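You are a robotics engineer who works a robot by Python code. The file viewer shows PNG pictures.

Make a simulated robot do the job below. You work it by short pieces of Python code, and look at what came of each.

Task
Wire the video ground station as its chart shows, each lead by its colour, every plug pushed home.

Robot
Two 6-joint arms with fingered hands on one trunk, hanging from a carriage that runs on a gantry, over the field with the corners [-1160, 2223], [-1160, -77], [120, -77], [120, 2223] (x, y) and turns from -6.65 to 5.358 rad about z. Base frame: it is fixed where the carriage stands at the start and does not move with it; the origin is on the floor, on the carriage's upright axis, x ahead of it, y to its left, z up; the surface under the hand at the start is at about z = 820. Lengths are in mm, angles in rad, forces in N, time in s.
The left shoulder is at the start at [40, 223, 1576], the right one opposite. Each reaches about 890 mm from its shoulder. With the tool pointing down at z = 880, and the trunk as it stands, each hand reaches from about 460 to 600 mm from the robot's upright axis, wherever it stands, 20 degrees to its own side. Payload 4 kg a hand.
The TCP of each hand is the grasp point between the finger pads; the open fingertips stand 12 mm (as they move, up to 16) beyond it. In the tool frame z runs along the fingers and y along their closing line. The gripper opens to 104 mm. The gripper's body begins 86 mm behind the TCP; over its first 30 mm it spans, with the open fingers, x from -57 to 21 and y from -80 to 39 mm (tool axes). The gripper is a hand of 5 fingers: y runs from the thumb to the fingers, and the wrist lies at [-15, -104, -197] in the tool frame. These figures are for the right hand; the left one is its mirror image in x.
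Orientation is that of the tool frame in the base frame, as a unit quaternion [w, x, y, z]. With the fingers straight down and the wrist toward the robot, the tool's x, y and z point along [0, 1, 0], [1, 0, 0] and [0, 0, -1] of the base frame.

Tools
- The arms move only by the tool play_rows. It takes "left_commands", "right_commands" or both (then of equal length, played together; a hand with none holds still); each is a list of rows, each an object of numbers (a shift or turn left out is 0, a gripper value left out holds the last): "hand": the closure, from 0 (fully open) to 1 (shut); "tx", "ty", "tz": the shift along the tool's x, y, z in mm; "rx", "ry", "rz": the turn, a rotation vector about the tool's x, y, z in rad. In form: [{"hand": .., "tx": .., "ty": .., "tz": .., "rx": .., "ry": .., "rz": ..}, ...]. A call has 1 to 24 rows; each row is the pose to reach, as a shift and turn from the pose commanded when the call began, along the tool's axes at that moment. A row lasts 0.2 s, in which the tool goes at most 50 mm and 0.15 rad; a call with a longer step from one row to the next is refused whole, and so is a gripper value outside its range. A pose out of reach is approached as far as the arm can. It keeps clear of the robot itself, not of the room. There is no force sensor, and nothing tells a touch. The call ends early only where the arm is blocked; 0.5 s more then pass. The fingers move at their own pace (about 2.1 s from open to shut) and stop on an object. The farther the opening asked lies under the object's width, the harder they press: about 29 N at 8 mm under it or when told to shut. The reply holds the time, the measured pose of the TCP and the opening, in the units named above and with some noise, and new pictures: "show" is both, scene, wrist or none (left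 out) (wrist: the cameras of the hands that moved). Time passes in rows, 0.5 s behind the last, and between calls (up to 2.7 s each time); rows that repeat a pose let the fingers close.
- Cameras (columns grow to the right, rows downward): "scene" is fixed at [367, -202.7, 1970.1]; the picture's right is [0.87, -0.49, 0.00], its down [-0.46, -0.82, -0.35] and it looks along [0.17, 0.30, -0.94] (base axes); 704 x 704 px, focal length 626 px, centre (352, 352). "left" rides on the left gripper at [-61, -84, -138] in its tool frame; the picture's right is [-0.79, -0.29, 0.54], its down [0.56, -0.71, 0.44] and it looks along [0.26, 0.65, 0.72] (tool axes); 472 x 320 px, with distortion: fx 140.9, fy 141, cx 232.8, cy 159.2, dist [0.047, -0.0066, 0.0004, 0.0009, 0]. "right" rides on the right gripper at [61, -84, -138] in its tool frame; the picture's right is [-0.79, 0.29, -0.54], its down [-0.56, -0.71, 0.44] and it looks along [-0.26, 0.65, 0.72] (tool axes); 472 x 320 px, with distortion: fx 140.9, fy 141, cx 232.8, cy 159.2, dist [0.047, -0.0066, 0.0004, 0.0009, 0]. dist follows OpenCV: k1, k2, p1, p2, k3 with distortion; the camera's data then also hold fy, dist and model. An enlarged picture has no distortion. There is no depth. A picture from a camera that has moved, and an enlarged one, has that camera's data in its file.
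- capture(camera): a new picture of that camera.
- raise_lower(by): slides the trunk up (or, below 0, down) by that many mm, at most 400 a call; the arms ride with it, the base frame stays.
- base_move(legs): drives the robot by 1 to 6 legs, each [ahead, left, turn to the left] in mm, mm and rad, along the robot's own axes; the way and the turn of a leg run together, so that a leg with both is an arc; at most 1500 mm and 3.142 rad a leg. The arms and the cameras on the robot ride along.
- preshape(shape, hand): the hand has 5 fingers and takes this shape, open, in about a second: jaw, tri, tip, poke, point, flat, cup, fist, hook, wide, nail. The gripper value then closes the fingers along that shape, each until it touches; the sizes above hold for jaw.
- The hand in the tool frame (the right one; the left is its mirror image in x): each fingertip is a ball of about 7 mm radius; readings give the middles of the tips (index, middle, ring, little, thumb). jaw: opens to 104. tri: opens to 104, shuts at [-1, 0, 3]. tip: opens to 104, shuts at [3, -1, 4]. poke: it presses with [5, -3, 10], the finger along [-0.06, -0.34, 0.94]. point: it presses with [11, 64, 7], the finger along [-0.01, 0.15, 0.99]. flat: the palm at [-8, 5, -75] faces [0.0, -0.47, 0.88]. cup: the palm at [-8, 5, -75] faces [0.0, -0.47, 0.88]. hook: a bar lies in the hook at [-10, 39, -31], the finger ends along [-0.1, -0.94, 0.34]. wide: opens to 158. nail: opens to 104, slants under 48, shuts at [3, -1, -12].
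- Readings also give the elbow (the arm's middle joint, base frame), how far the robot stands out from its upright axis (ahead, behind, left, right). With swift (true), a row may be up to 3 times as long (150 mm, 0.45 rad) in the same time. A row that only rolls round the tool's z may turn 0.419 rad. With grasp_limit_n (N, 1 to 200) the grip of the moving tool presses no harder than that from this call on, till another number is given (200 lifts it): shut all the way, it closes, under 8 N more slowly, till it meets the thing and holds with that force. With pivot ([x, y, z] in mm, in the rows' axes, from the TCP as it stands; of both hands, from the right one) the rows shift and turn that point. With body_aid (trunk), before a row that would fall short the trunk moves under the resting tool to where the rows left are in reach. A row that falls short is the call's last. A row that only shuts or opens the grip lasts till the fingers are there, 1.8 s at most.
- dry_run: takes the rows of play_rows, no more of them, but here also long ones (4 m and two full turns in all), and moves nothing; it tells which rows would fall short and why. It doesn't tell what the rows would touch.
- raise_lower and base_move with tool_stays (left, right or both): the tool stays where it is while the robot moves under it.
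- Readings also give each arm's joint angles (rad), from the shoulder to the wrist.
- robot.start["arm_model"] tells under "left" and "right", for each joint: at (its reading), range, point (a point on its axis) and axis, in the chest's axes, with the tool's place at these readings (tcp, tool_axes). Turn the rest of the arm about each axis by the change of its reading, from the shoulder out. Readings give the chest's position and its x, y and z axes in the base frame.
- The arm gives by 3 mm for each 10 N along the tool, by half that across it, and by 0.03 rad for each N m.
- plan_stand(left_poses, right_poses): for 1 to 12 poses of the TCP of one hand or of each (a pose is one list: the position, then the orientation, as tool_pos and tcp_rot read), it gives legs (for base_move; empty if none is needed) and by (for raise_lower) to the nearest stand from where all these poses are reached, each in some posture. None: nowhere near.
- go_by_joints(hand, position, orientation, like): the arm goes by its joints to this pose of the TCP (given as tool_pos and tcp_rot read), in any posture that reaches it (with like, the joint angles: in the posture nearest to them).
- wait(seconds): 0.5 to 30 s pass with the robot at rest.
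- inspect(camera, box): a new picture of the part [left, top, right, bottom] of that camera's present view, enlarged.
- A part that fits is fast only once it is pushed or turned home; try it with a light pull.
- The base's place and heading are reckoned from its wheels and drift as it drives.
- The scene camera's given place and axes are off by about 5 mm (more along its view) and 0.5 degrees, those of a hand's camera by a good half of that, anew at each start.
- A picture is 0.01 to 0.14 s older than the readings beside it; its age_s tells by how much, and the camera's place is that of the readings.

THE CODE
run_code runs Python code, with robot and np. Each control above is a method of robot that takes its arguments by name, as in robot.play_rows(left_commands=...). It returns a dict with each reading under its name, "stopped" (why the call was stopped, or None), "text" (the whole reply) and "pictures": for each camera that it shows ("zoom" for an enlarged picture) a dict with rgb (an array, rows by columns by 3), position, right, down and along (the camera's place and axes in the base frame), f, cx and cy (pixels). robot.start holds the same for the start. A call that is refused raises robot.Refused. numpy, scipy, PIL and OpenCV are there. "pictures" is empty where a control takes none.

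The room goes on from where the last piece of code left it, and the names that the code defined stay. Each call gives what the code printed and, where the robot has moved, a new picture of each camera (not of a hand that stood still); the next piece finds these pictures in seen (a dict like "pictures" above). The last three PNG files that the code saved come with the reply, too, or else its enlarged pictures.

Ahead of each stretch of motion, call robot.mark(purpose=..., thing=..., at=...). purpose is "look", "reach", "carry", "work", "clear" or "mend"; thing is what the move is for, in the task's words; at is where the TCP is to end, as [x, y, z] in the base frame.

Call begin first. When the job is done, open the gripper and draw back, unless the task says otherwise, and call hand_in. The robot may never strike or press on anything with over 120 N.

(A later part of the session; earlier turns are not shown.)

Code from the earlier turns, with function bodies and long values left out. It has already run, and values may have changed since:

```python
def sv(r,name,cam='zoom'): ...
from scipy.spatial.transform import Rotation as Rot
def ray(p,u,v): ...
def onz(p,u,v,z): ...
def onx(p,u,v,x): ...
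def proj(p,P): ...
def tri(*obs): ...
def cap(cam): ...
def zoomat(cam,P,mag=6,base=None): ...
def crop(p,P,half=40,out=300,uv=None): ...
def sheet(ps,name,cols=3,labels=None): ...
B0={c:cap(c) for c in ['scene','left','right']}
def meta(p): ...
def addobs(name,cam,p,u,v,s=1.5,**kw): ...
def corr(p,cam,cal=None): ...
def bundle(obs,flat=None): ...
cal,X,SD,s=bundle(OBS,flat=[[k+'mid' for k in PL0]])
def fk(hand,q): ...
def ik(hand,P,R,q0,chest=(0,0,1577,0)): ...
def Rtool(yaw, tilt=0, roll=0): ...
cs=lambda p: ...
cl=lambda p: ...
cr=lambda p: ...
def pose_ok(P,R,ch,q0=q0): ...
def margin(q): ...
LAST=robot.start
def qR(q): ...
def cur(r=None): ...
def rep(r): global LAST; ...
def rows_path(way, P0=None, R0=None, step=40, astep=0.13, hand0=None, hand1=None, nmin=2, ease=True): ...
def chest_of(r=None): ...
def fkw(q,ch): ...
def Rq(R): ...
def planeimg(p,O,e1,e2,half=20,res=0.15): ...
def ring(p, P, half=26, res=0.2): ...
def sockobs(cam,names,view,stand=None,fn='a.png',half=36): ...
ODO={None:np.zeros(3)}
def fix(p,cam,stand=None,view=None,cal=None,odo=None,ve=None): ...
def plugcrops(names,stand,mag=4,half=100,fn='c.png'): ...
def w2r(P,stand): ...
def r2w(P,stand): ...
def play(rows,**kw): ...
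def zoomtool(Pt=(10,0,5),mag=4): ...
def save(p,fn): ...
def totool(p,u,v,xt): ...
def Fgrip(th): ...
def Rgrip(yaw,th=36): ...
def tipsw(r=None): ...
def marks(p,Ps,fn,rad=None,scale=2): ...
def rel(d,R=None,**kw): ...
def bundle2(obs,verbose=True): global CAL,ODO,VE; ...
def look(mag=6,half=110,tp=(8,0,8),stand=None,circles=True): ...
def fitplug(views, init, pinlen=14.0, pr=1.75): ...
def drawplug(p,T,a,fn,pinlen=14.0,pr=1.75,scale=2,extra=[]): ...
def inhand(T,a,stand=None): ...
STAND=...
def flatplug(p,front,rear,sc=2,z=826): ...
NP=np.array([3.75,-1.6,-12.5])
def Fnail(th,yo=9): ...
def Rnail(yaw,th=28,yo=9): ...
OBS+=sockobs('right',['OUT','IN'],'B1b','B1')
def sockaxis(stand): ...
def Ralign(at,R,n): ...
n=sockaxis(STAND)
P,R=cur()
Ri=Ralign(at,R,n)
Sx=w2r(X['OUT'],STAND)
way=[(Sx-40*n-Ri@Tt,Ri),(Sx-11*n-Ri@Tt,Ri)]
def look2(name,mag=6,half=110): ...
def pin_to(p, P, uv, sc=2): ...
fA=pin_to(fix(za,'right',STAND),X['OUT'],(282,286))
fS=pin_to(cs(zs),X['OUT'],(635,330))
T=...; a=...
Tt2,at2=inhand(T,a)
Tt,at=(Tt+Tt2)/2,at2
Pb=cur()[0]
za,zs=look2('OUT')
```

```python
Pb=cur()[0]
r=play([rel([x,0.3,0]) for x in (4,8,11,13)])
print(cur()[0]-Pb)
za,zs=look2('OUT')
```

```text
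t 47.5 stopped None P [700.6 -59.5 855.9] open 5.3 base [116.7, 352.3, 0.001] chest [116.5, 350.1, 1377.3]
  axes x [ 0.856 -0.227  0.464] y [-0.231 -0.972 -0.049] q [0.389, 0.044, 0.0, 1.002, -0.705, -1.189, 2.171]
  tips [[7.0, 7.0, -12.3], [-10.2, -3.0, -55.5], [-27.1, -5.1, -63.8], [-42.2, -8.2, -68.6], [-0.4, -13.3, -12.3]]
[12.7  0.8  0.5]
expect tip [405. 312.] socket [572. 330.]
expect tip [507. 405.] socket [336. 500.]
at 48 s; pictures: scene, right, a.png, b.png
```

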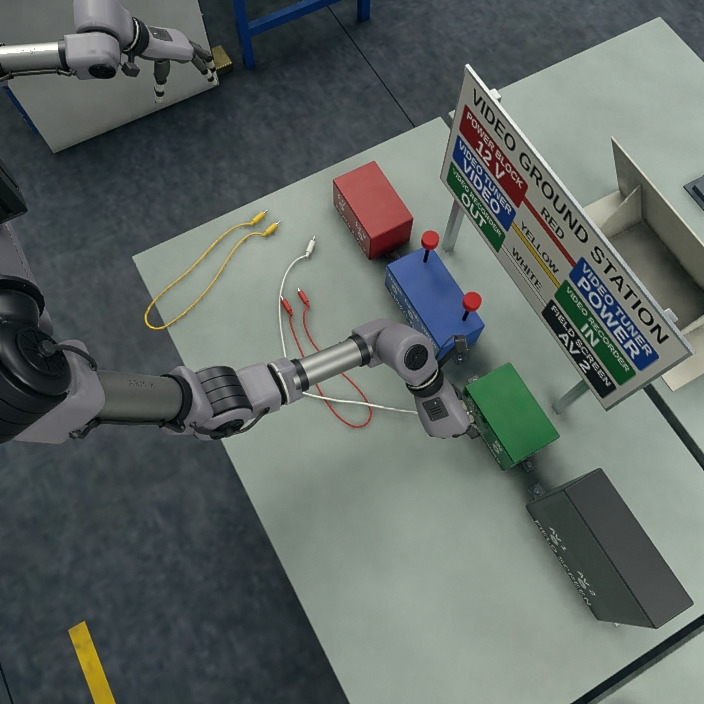

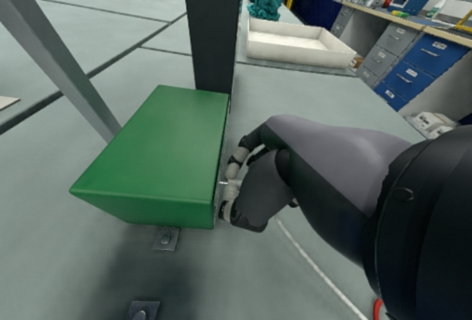

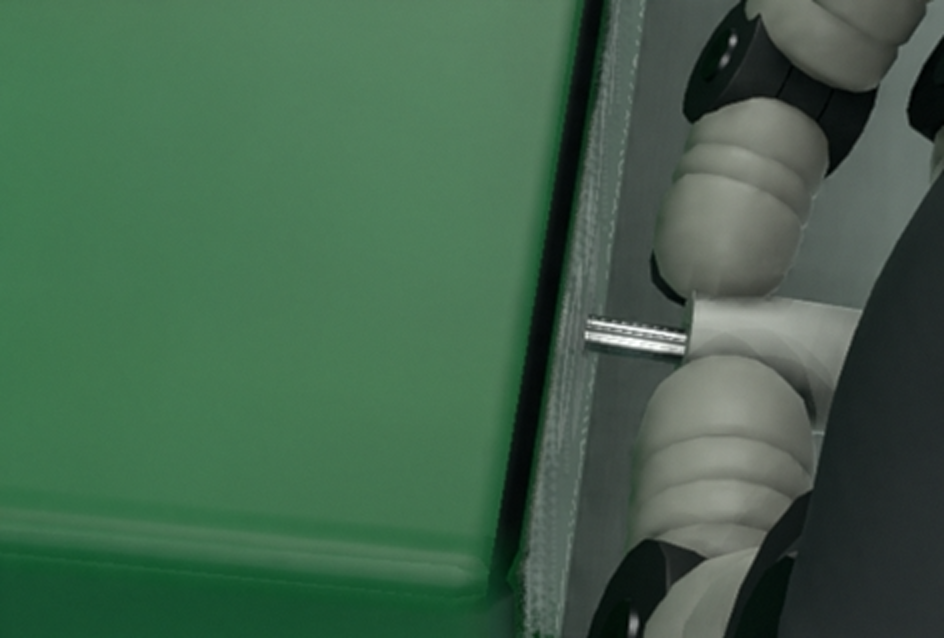

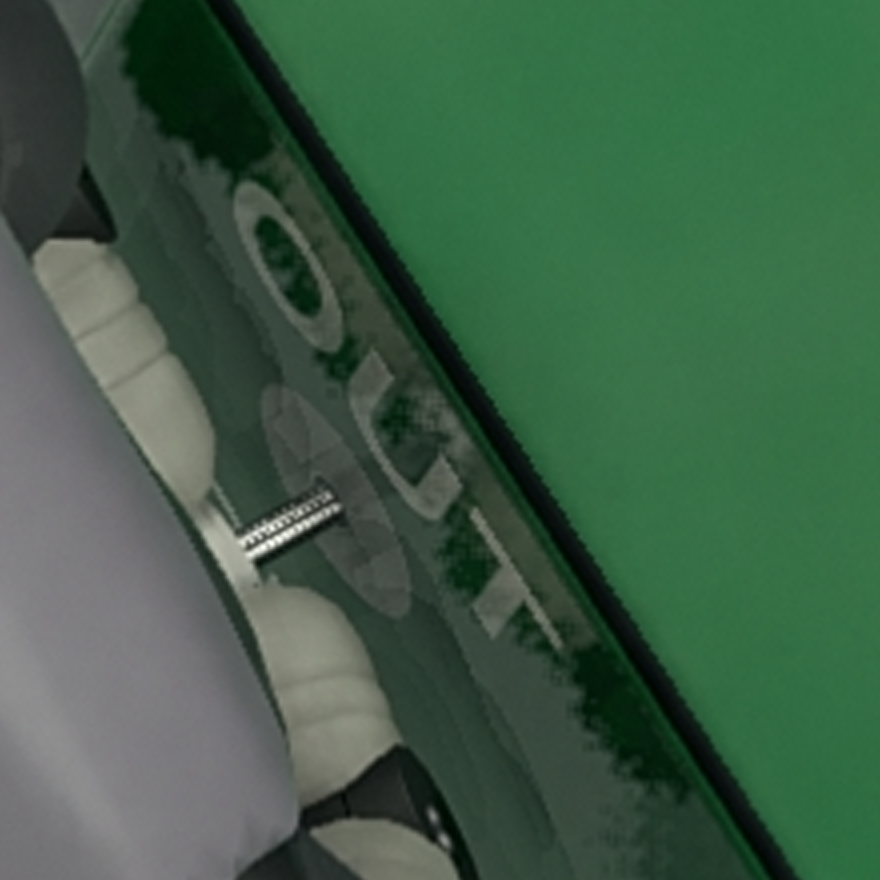

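```python
r=play([rel([-0.5,0,0],hand=1.0)],grasp_limit_n=18)
za,zs=look2('OUT')
```

```text
t 48.2 stopped None P [700.7 -59.4 856. ] open 4.7 base [116.7, 352.3, 0.001] chest [116.6, 350.2, 1377.3]
  axes x [ 0.857 -0.226  0.463] y [-0.229 -0.972 -0.051] q [0.389, 0.044, 0.0, 1.004, -0.705, -1.189, 2.171]
  tips [[7.0, 7.0, -12.3], [-9.9, -2.8, -57.3], [-27.1, -5.1, -63.8], [-42.9, -6.9, -69.8], [-0.4, -13.3, -12.3]]
expect tip [405. 313.] socket [573. 330.]
expect tip [507. 405.] socket [336. 502.]
at 48 s; pictures: scene, a.png, b.png
```

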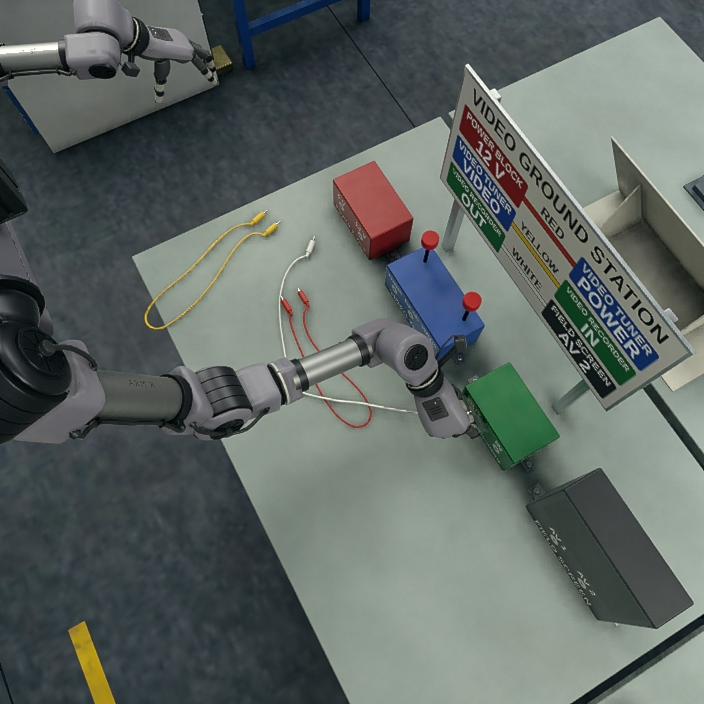

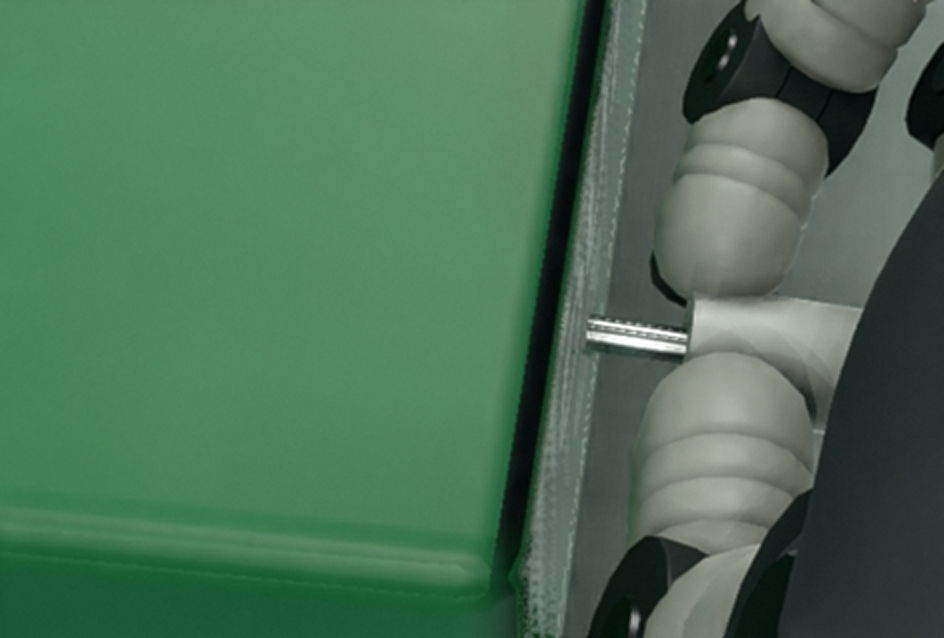

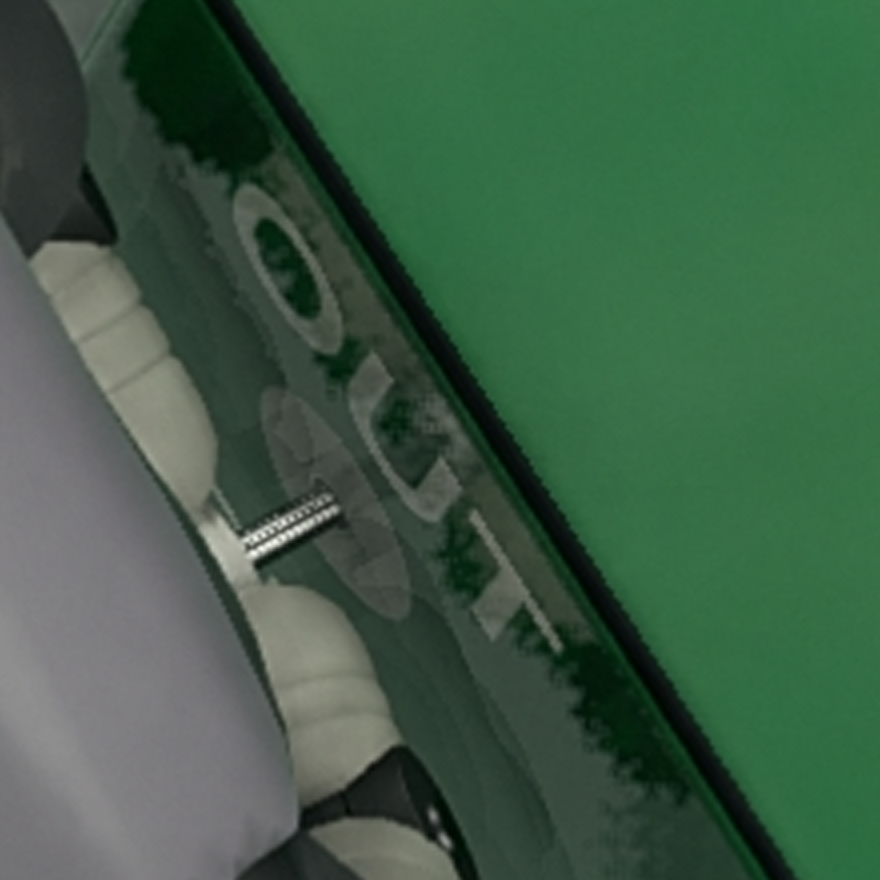

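```python
robot.mark(purpose='mend',thing='white lead, first plug',at=[686,-59,855])
r=play([rel([0,0,0],hand=1.0),rel([-1.5,0,0]),rel([-3.2,0,0])],grasp_limit_n=2)
za,zs=look2('OUT')
```

```text
t 49.3 stopped None P [698.5 -59.4 855.8] open 4.4 base [116.7, 352.3, 0.001] chest [117.8, 350.3, 1378.1]
  axes x [ 0.856 -0.225  0.465] y [-0.229 -0.972 -0.049] q [0.38, 0.044, 0.0, 1.016, -0.705, -1.192, 2.168]
  tips [[6.9, 6.3, -11.0], [-10.3, -2.8, -55.7], [-26.6, -4.6, -63.1], [-42.0, -8.3, -68.5], [1.4, -12.9, -12.4]]
expect tip [407. 310.] socket [551. 324.]
expect tip [507. 405.] socket [361. 488.]
at 49 s; pictures: scene, a.png, b.png
```

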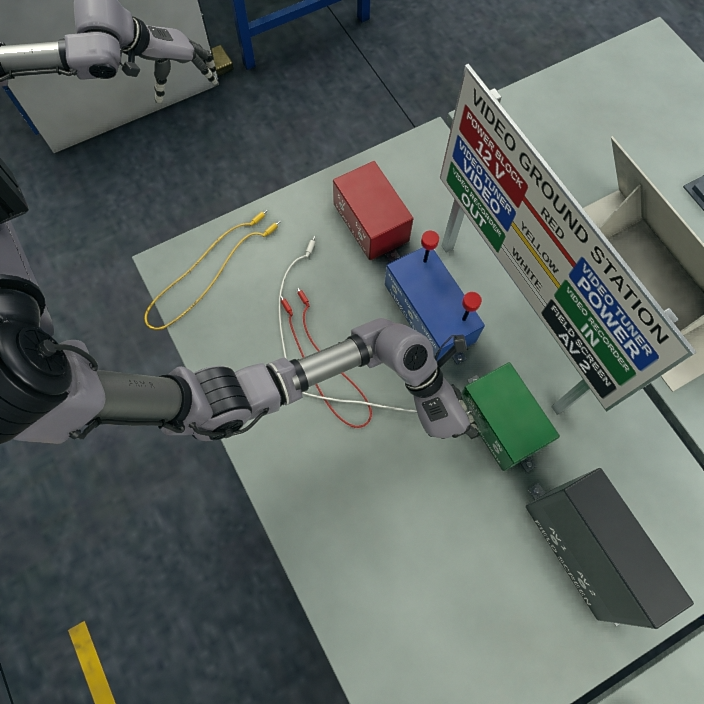

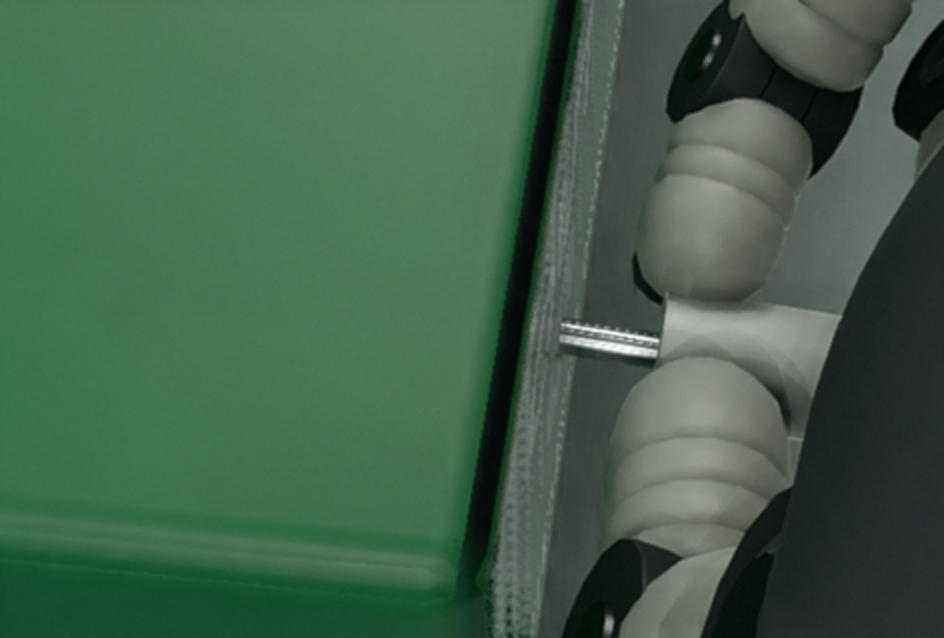

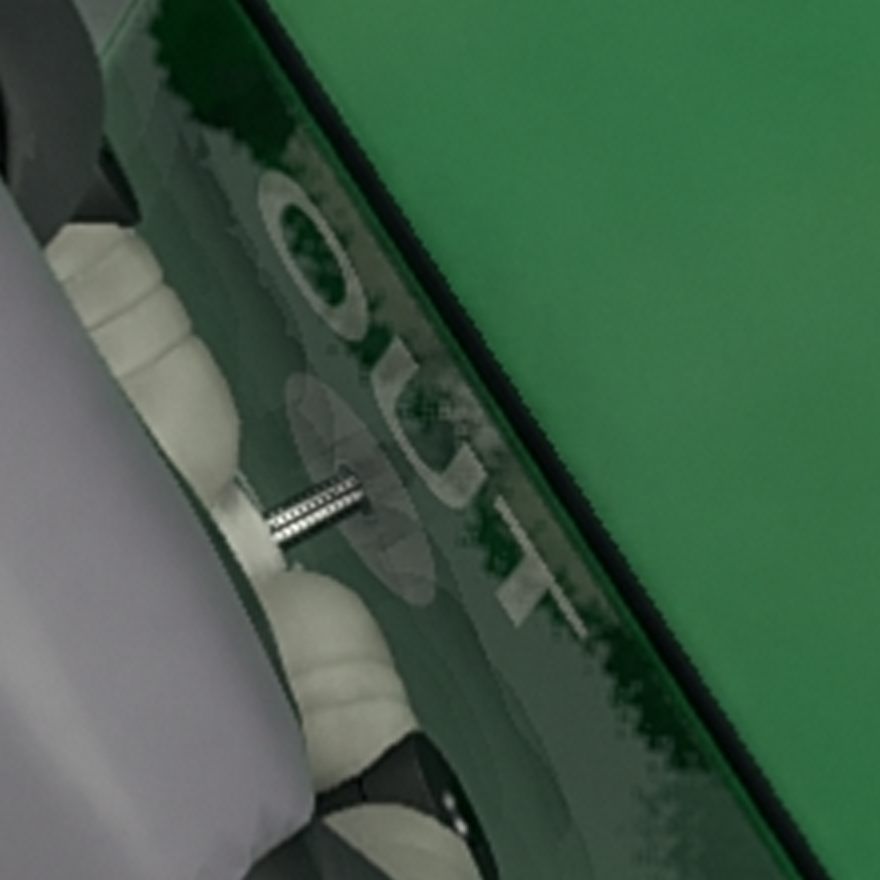

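```python
Sx=w2r(X['OUT'],STAND);P,R=cur()
pin=P+R@NP;print('pinch',pin,'socket',Sx)
dx=(Sx[0]-9.3-18)-pin[0];print(dx)
ho=1-19/104
r=play([rel([0.6,0,0],hand=ho),rel([0.6,0,0],hand=ho),rel([dx*0.5,0,-0.4]),rel([dx,0,-0.7]),rel([dx,0,-0.7]),rel([dx,0,-0.7],hand=1.0)],grasp_limit_n=25)
print(tipsw()[[0,4]])
def look3(name,mag=6,half=110,back=14):
    C=X[name]-[back,0,0]
    b=fix(cap('right'),'right',STAND)
    za=zoomat('right',C,mag,b);zs=zoomat('scene',C,6,cs(B0['scene']));zs=crop(zs,None,half,440,uv=proj(cs(zs),C))
    for p,fn in((fix(za,'right',STAND),'a.png'),(cs(zs),'b.png')):
        marks(p,[],fn);print('socket',(proj(p,X[name])*2+.5).round(),'10mm out',(proj(p,X[name]-[10,0,0])*2+.5).round())
    return za,zs
za,zs=look3('OUT')
```

```text
pinch [696.283 -57.882 868.671] socket [710.858 -55.773 865.063]
-12.725033115364454
t 52.7 stopped None P [686.5 -58.4 854.4] open 5.0 base [116.7, 352.3, 0.001] chest [117.9, 350.3, 1378.1]
  axes x [ 0.857 -0.226  0.463] y [-0.229 -0.972 -0.051] q [0.339, 0.045, 0.0, 1.075, -0.698, -1.206, 2.155]
  tips [[6.5, 7.2, -11.9], [-9.9, -4.0, -52.5], [-25.9, -7.2, -61.7], [-41.8, -10.1, -66.5], [-0.1, -13.1, -12.7]]
[[684.931 -66.125 867.574]
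 [683.548 -44.85  866.257]]
socket [320. 303.] 10mm out [429. 314.]
socket [594. 354.] 10mm out [485. 416.]
at 53 s; pictures: scene, right, a.png, b.png
```

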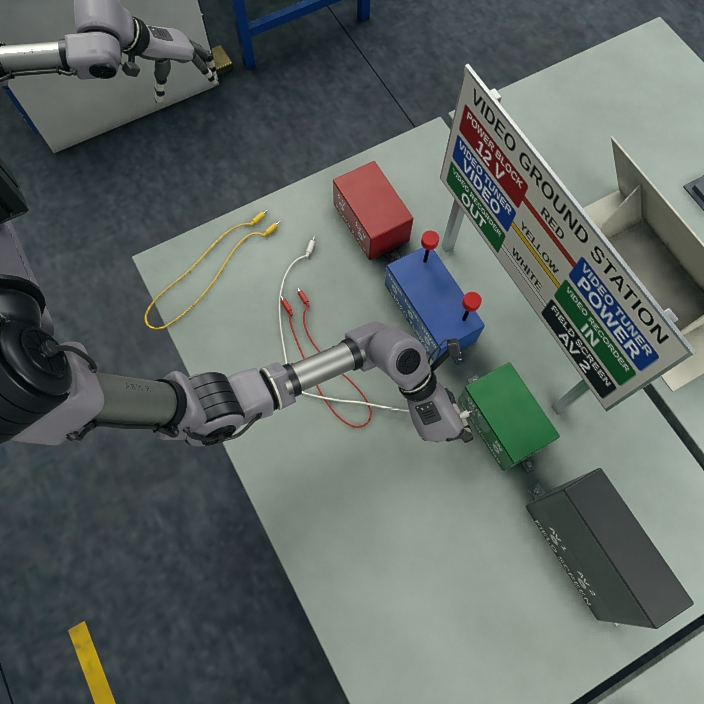

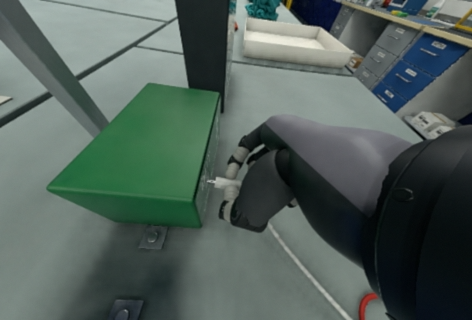

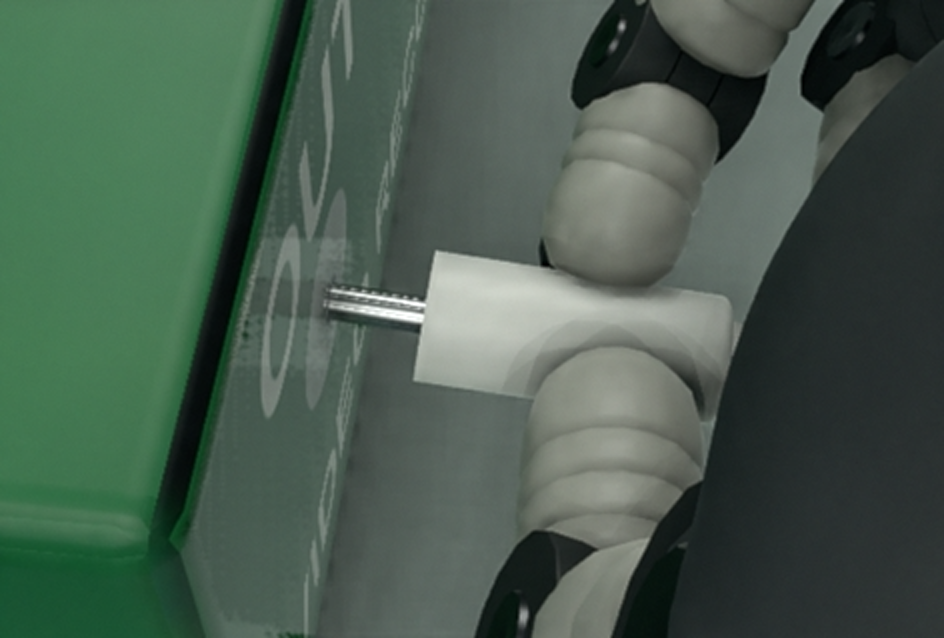

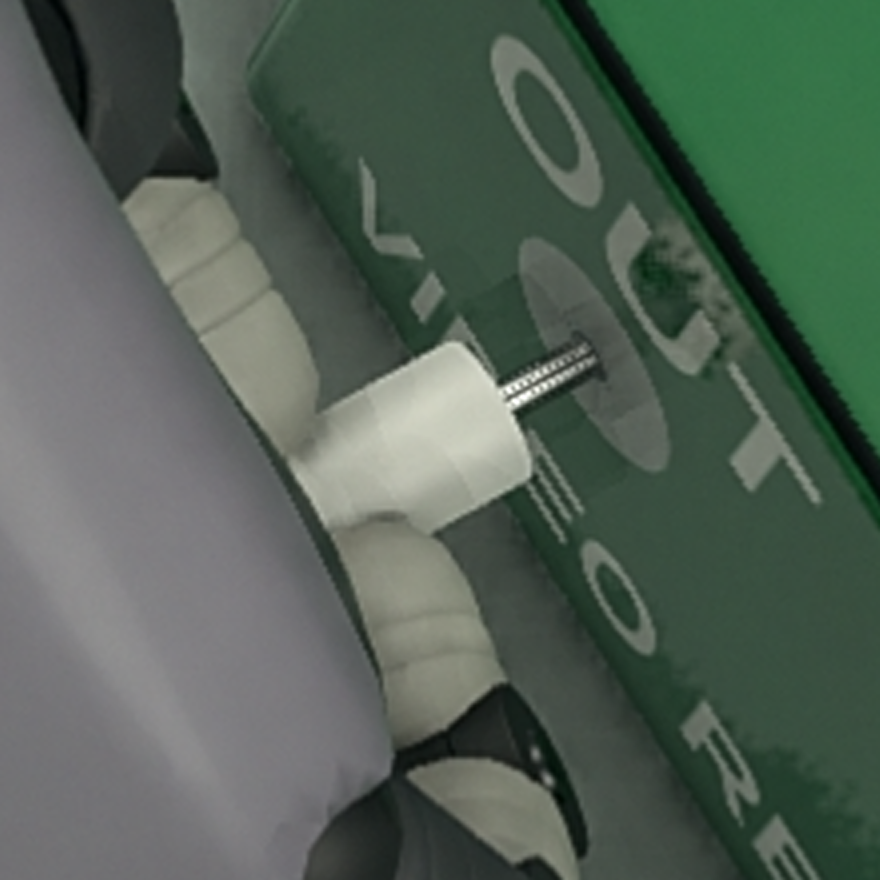

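```python
robot.mark(purpose='work',thing='white lead, first plug, into recorder OUT',at=[697,-59,855])
Pb=cur()[0]
r=play([rel([x,-0.6,0]) for x in (3,6,9,11.5)])
print(cur()[0]-Pb)
za,zs=look3('OUT')
```

```text
t 54.0 stopped None P [691.7 -60.6 852.7] open 5.0 base [116.6, 352.3, 0.001] chest [115.6, 350.8, 1377.7]
  axes x [ 0.859 -0.226  0.46 ] y [-0.229 -0.972 -0.048] q [0.368, 0.047, 0.0, 1.031, -0.7, -1.199, 2.164]
  tips [[5.2, 6.9, -11.9], [-10.4, -1.8, -59.0], [-26.4, -3.9, -65.5], [-43.5, -6.2, -70.9], [-2.0, -12.2, -13.4]]
[ 5.2 -2.2 -1.7]
socket [325. 306.] 10mm out [432. 317.]
socket [594. 354.] 10mm out [485. 416.]
at 54 s; pictures: scene, right, a.png, b.png
```

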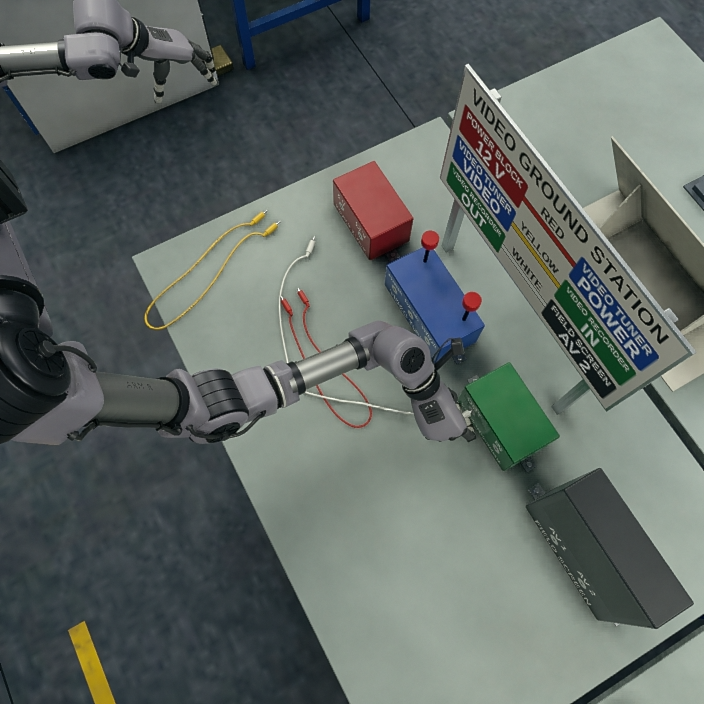

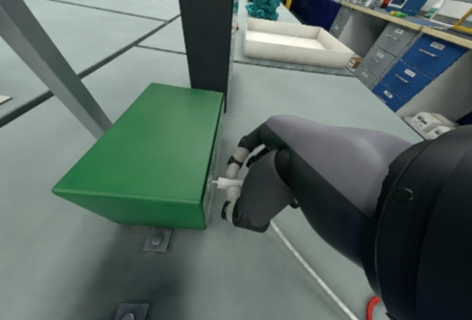

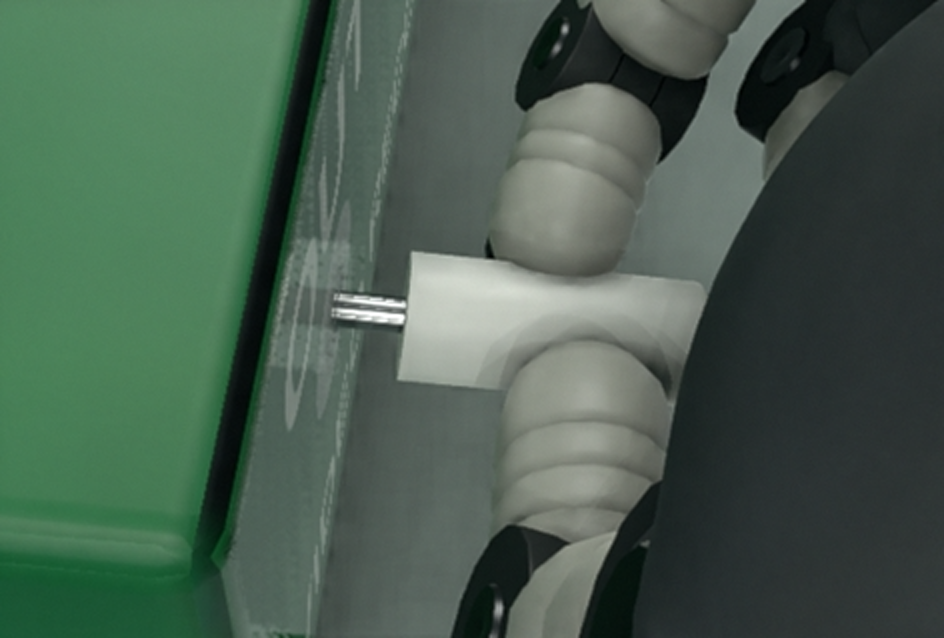

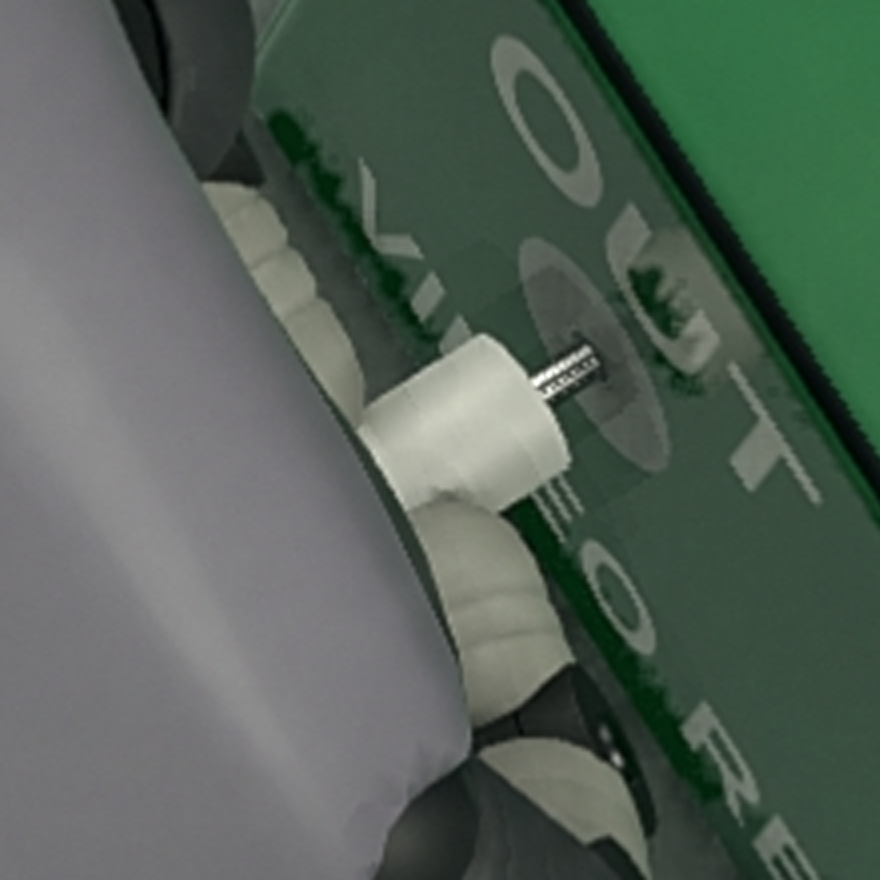

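```python
fA=pin_to(fix(za,'right',STAND),X['OUT'],(331,308));fS=cs(zs)
T,a=fitplug([(fA,{'front':[(405,315)],'edge':[(414,252),(490,259),(695,281),(400,380),(495,389),(665,406)],'axis':[(335,307),(400,313)]},2),(fS,{'axis':[(592,357),(540,388)],'edge':[(478,335),(375,401),(567,468),(505,507)]},2)],[714,-59,865,0,0])
print('tip - socket',(T-X['OUT']).round(2),'barrel mid offset',(T-26*a-X['OUT']).round(2))
inhand(T,a)
drawplug(fA,T,a,'a.png');drawplug(fS,T,a,'b.png')
```

```text
view shift [ 0.59 -0.07  0.1 ]
fit rms 0.05 tip [714.4 -58.7 865.6] yaw,pitch [2.7 4.9]
tip - socket [5.32 0.19 0.55] barrel mid offset [-20.55  -1.01  -1.69]
index behind tip 27.5 offset (world axes) [  0.3 -10.8   2.1]
thumb behind tip 29.1 offset (world axes) [-0.6  9.5  1.1]
tool [ 25.8 -11.1  -0.6] [ 0.884 -0.278  0.376]
at 54 s; pictures: a.png, b.png
```

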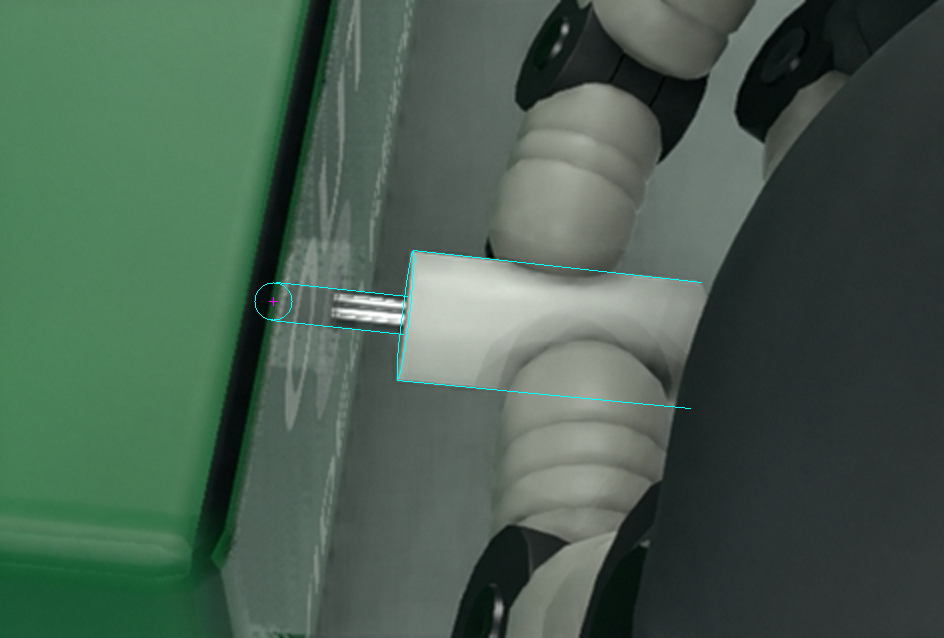

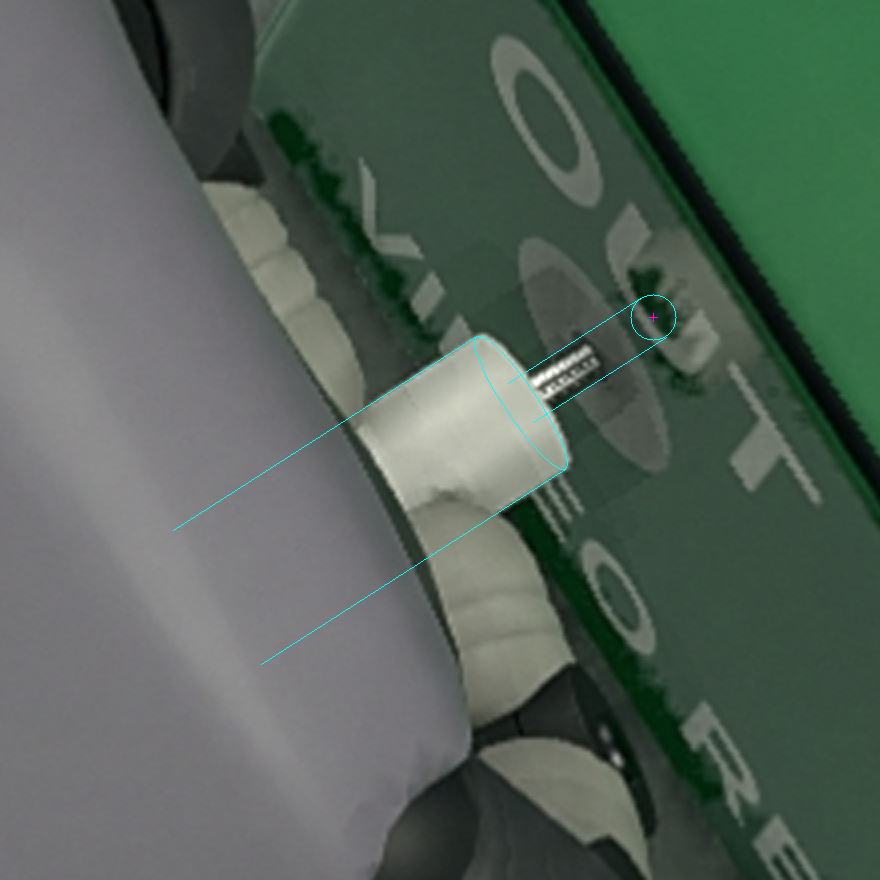

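```python
Pb=cur()[0]
r=play([rel([1,1.2,2.0]),rel([3.5,1.3,2.1]),rel([6,1.3,2.2]),rel([8,1.3,2.2])])
print(cur()[0]-Pb)
za,zs=look3('OUT')
```

```text
t 55.4 stopped None P [694.7 -60.1 854.1] open 4.7 base [116.6, 352.3, 0.001] chest [114.2, 350.1, 1378.2]
  axes x [ 0.859 -0.231  0.456] y [-0.236 -0.971 -0.047] q [0.387, 0.044, 0.0, 1.004, -0.705, -1.197, 2.171]
  tips [[7.0, 7.0, -11.7], [-10.4, -1.8, -59.0], [-26.4, -3.9, -65.5], [-43.5, -6.2, -70.9], [-4.3, -11.0, -13.9]]
[3.  0.5 1.4]
socket [322. 306.] 10mm out [429. 317.]
socket [594. 354.] 10mm out [485. 416.]
at 55 s; pictures: scene, right, a.png, b.png
```

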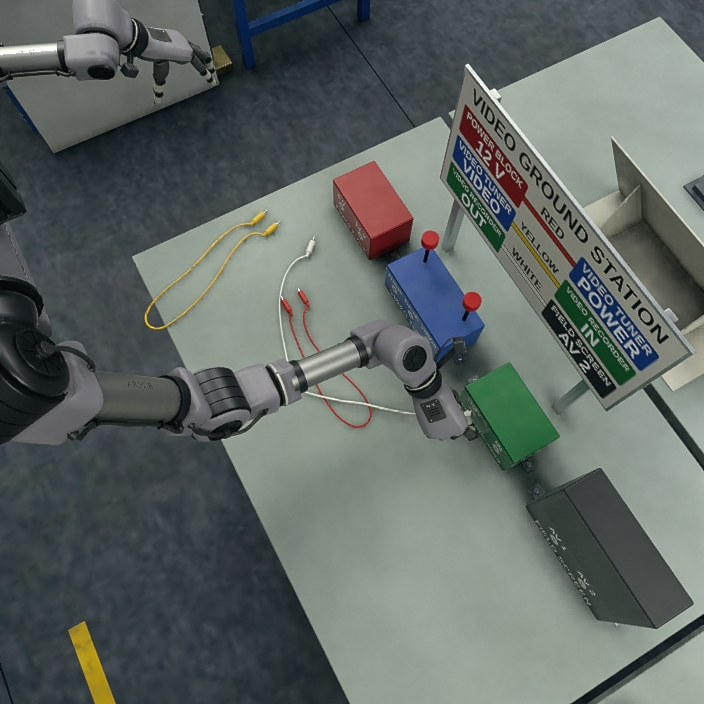

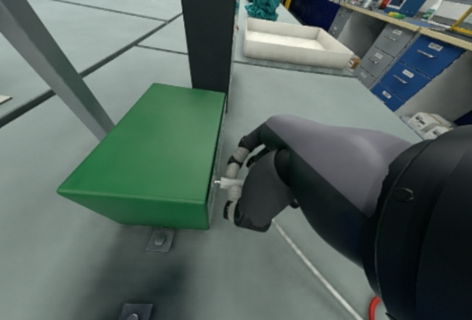

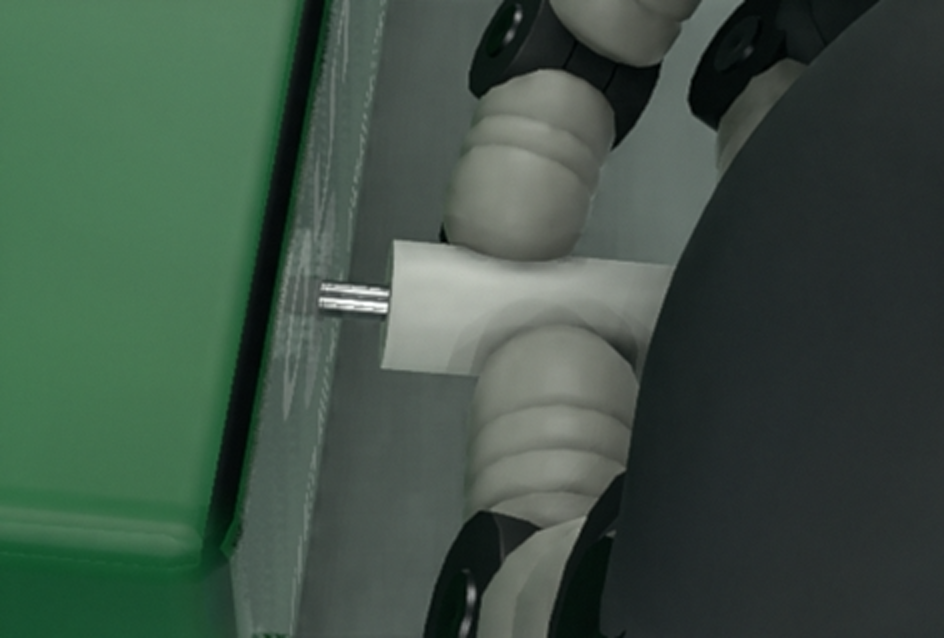

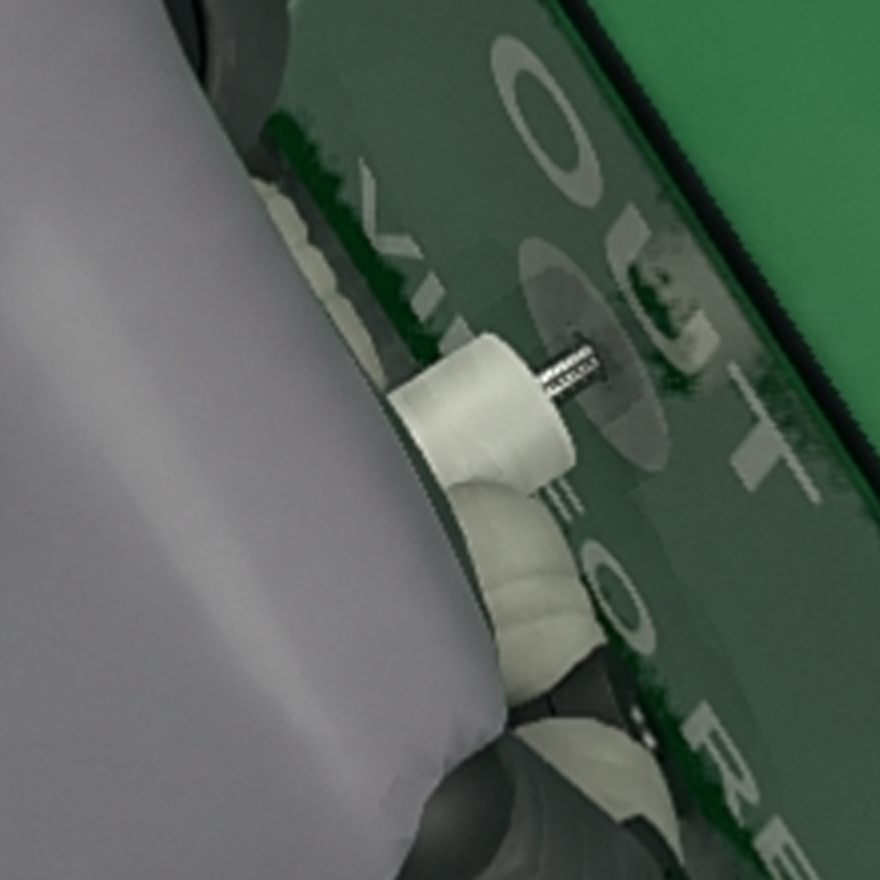

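```python
fA=pin_to(fix(za,'right',STAND),X['OUT'],(318,296));fS=cs(zs)
T,a=fitplug([(fA,{'front':[(388,302)],'edge':[(396,240),(440,244),(665,265),(384,369),(470,376)],'axis':[(322,295),(384,301)]},2),(fS,{'axis':[(592,357),(545,386)],'edge':[(482,335),(395,392),(572,465),(535,489)]},2)],[714,-59,865,0,0])
print('tip - socket',(T-X['OUT']).round(2),'barrel mid offset',(T-26*a-X['OUT']).round(2))
inhand(T,a)
drawplug(fA,T,a,'a.png');drawplug(fS,T,a,'b.png')
print(LAST['text'])
```

```text
view shift [-0.45  0.73 -0.42]
fit rms 0.08 tip [714.7 -58.6 865.5] yaw,pitch [3.4 5.4]
tip - socket [5.67 0.31 0.46] barrel mid offset [-20.16  -1.24  -1.98]
index behind tip 23.2 offset (world axes) [  0.3 -10.9   4. ]
thumb behind tip 28.6 offset (world axes) [-0.8  9.7  2.2]
tool [ 22.9 -10.2  -0.6] [ 0.883 -0.298  0.364]
time_s: 55.4
left_tool_pos: [532.1, 783.2, 967.6]
left_tcp_rot: [-0.001, 0.706, 0.708, -0.001]
left_opening: 103.8
left_shape: jaw
left_fingertips: [[-11.1, 58.2, 3.3], [10.0, 58.8, 4.1], [31.2, 58.8, -0.1], [55.2, 55.1, -17.2], [0.1, -59.1, 1.8]]
left_joint angles: [-0.333, 0.901, 0.0, 2.093, 0.548, -0.991, 0.485]
left_elbow: [114.8, 843.7, 1162.4]
right_tool_pos: [694.7, -60.1, 854.1]
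right_tcp_rot: [0.005, 0.964, -0.121, 0.236]
right_opening: 4.7
right_shape: nail
right_fingertips: [[7.0, 7.0, -11.7], [-10.4, -1.8, -59.0], [-26.4, -3.9, -65.5], [-43.5, -6.2, -70.9], [-4.3, -11.0, -13.9]]
right_joint angles: [0.387, 0.044, 0.0, 1.004, -0.705, -1.197, 2.171]
right_elbow: [316.9, 114.0, 1070.9]
right joints allow a turn about the tool's z of: [1.222, -1.396]
trunk travel left (down, up): [-551.0, 249.0]
robot x, y, heading: [116.6, 352.3, 0.001]
stands out: [602.0, 94.0, 572.0, 461.0]
chest position: [114.2, 350.1, 1378.2]
chest axes: [[1.0, 0.0013, -0.0026], [-0.0013, 1.0, -0.0003], [0.0026, 0.0003, 1.0]]
at 55 s; pictures: a.png, b.png
```

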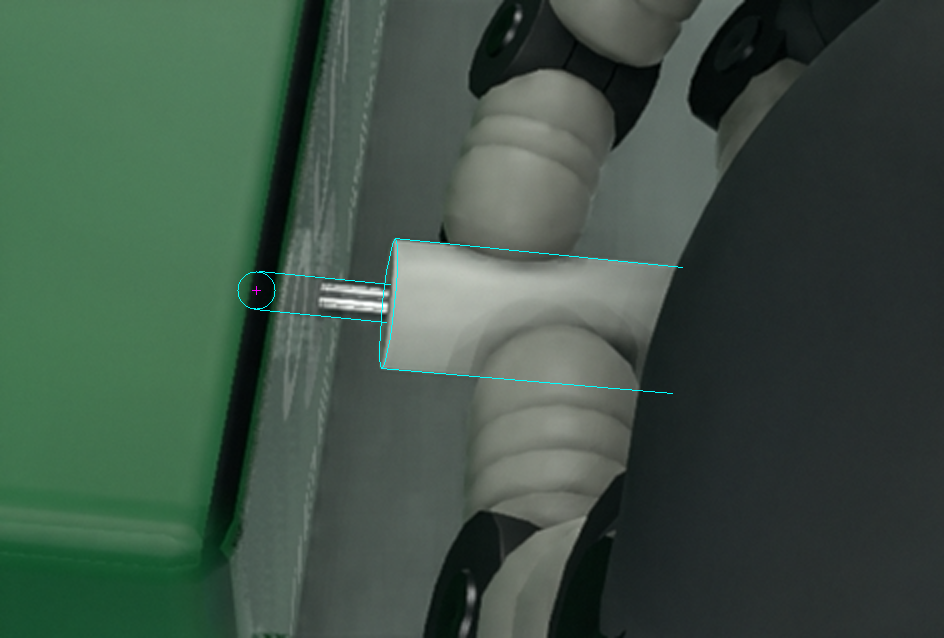

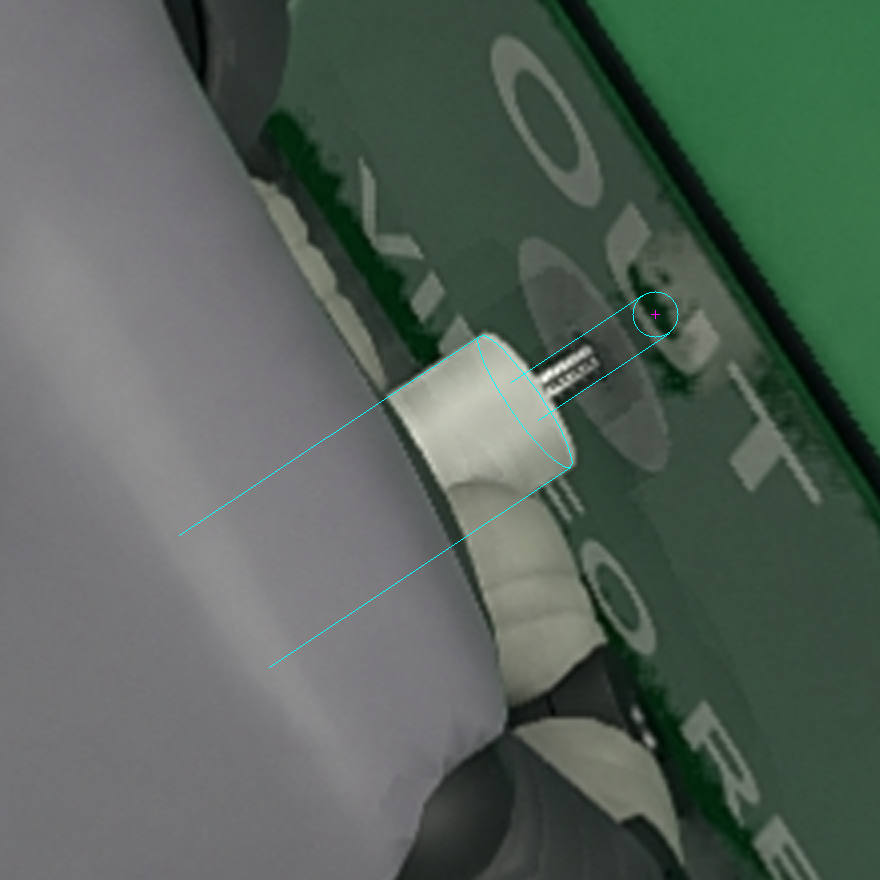

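```python
robot.mark(purpose='mend',thing='white lead, first plug',at=[691,-59,852])
C=np.array([706,-57.7,856.6]);ho=1-19/104
A=np.array([695.5,-59.2,854.5])-C;Bp=np.array([690.7,-59.2,850.2])-C
r=play([rel(A*0.6),rel(A),rel(A,hand=ho),rel(Bp),rel(Bp),rel(Bp,hand=1.0),rel(Bp+[0,0,2.1])],grasp_limit_n=29)
print(tipsw()[[0,4]])
za,zs=look3('OUT')
```

```text
t 58.8 stopped None P [691.6 -58.9 851.7] open 8.1 base [116.7, 352.3, 0.001] chest [117.4, 350.3, 1376.8]
  axes x [ 0.857 -0.226  0.463] y [-0.229 -0.972 -0.051] q [0.354, 0.047, 0.0, 1.044, -0.7, -1.196, 2.166]
  tips [[6.7, 7.4, -12.7], [-10.1, -3.7, -51.3], [-25.6, -7.3, -59.3], [-42.1, -8.7, -65.0], [-0.6, -12.0, -13.7]]
[[689.787 -66.815 865.664]
 [687.506 -46.244 864.155]]
socket [321. 303.] 10mm out [428. 315.]
socket [594. 354.] 10mm out [485. 416.]
at 59 s; pictures: scene, right, left, a.png, b.png
```

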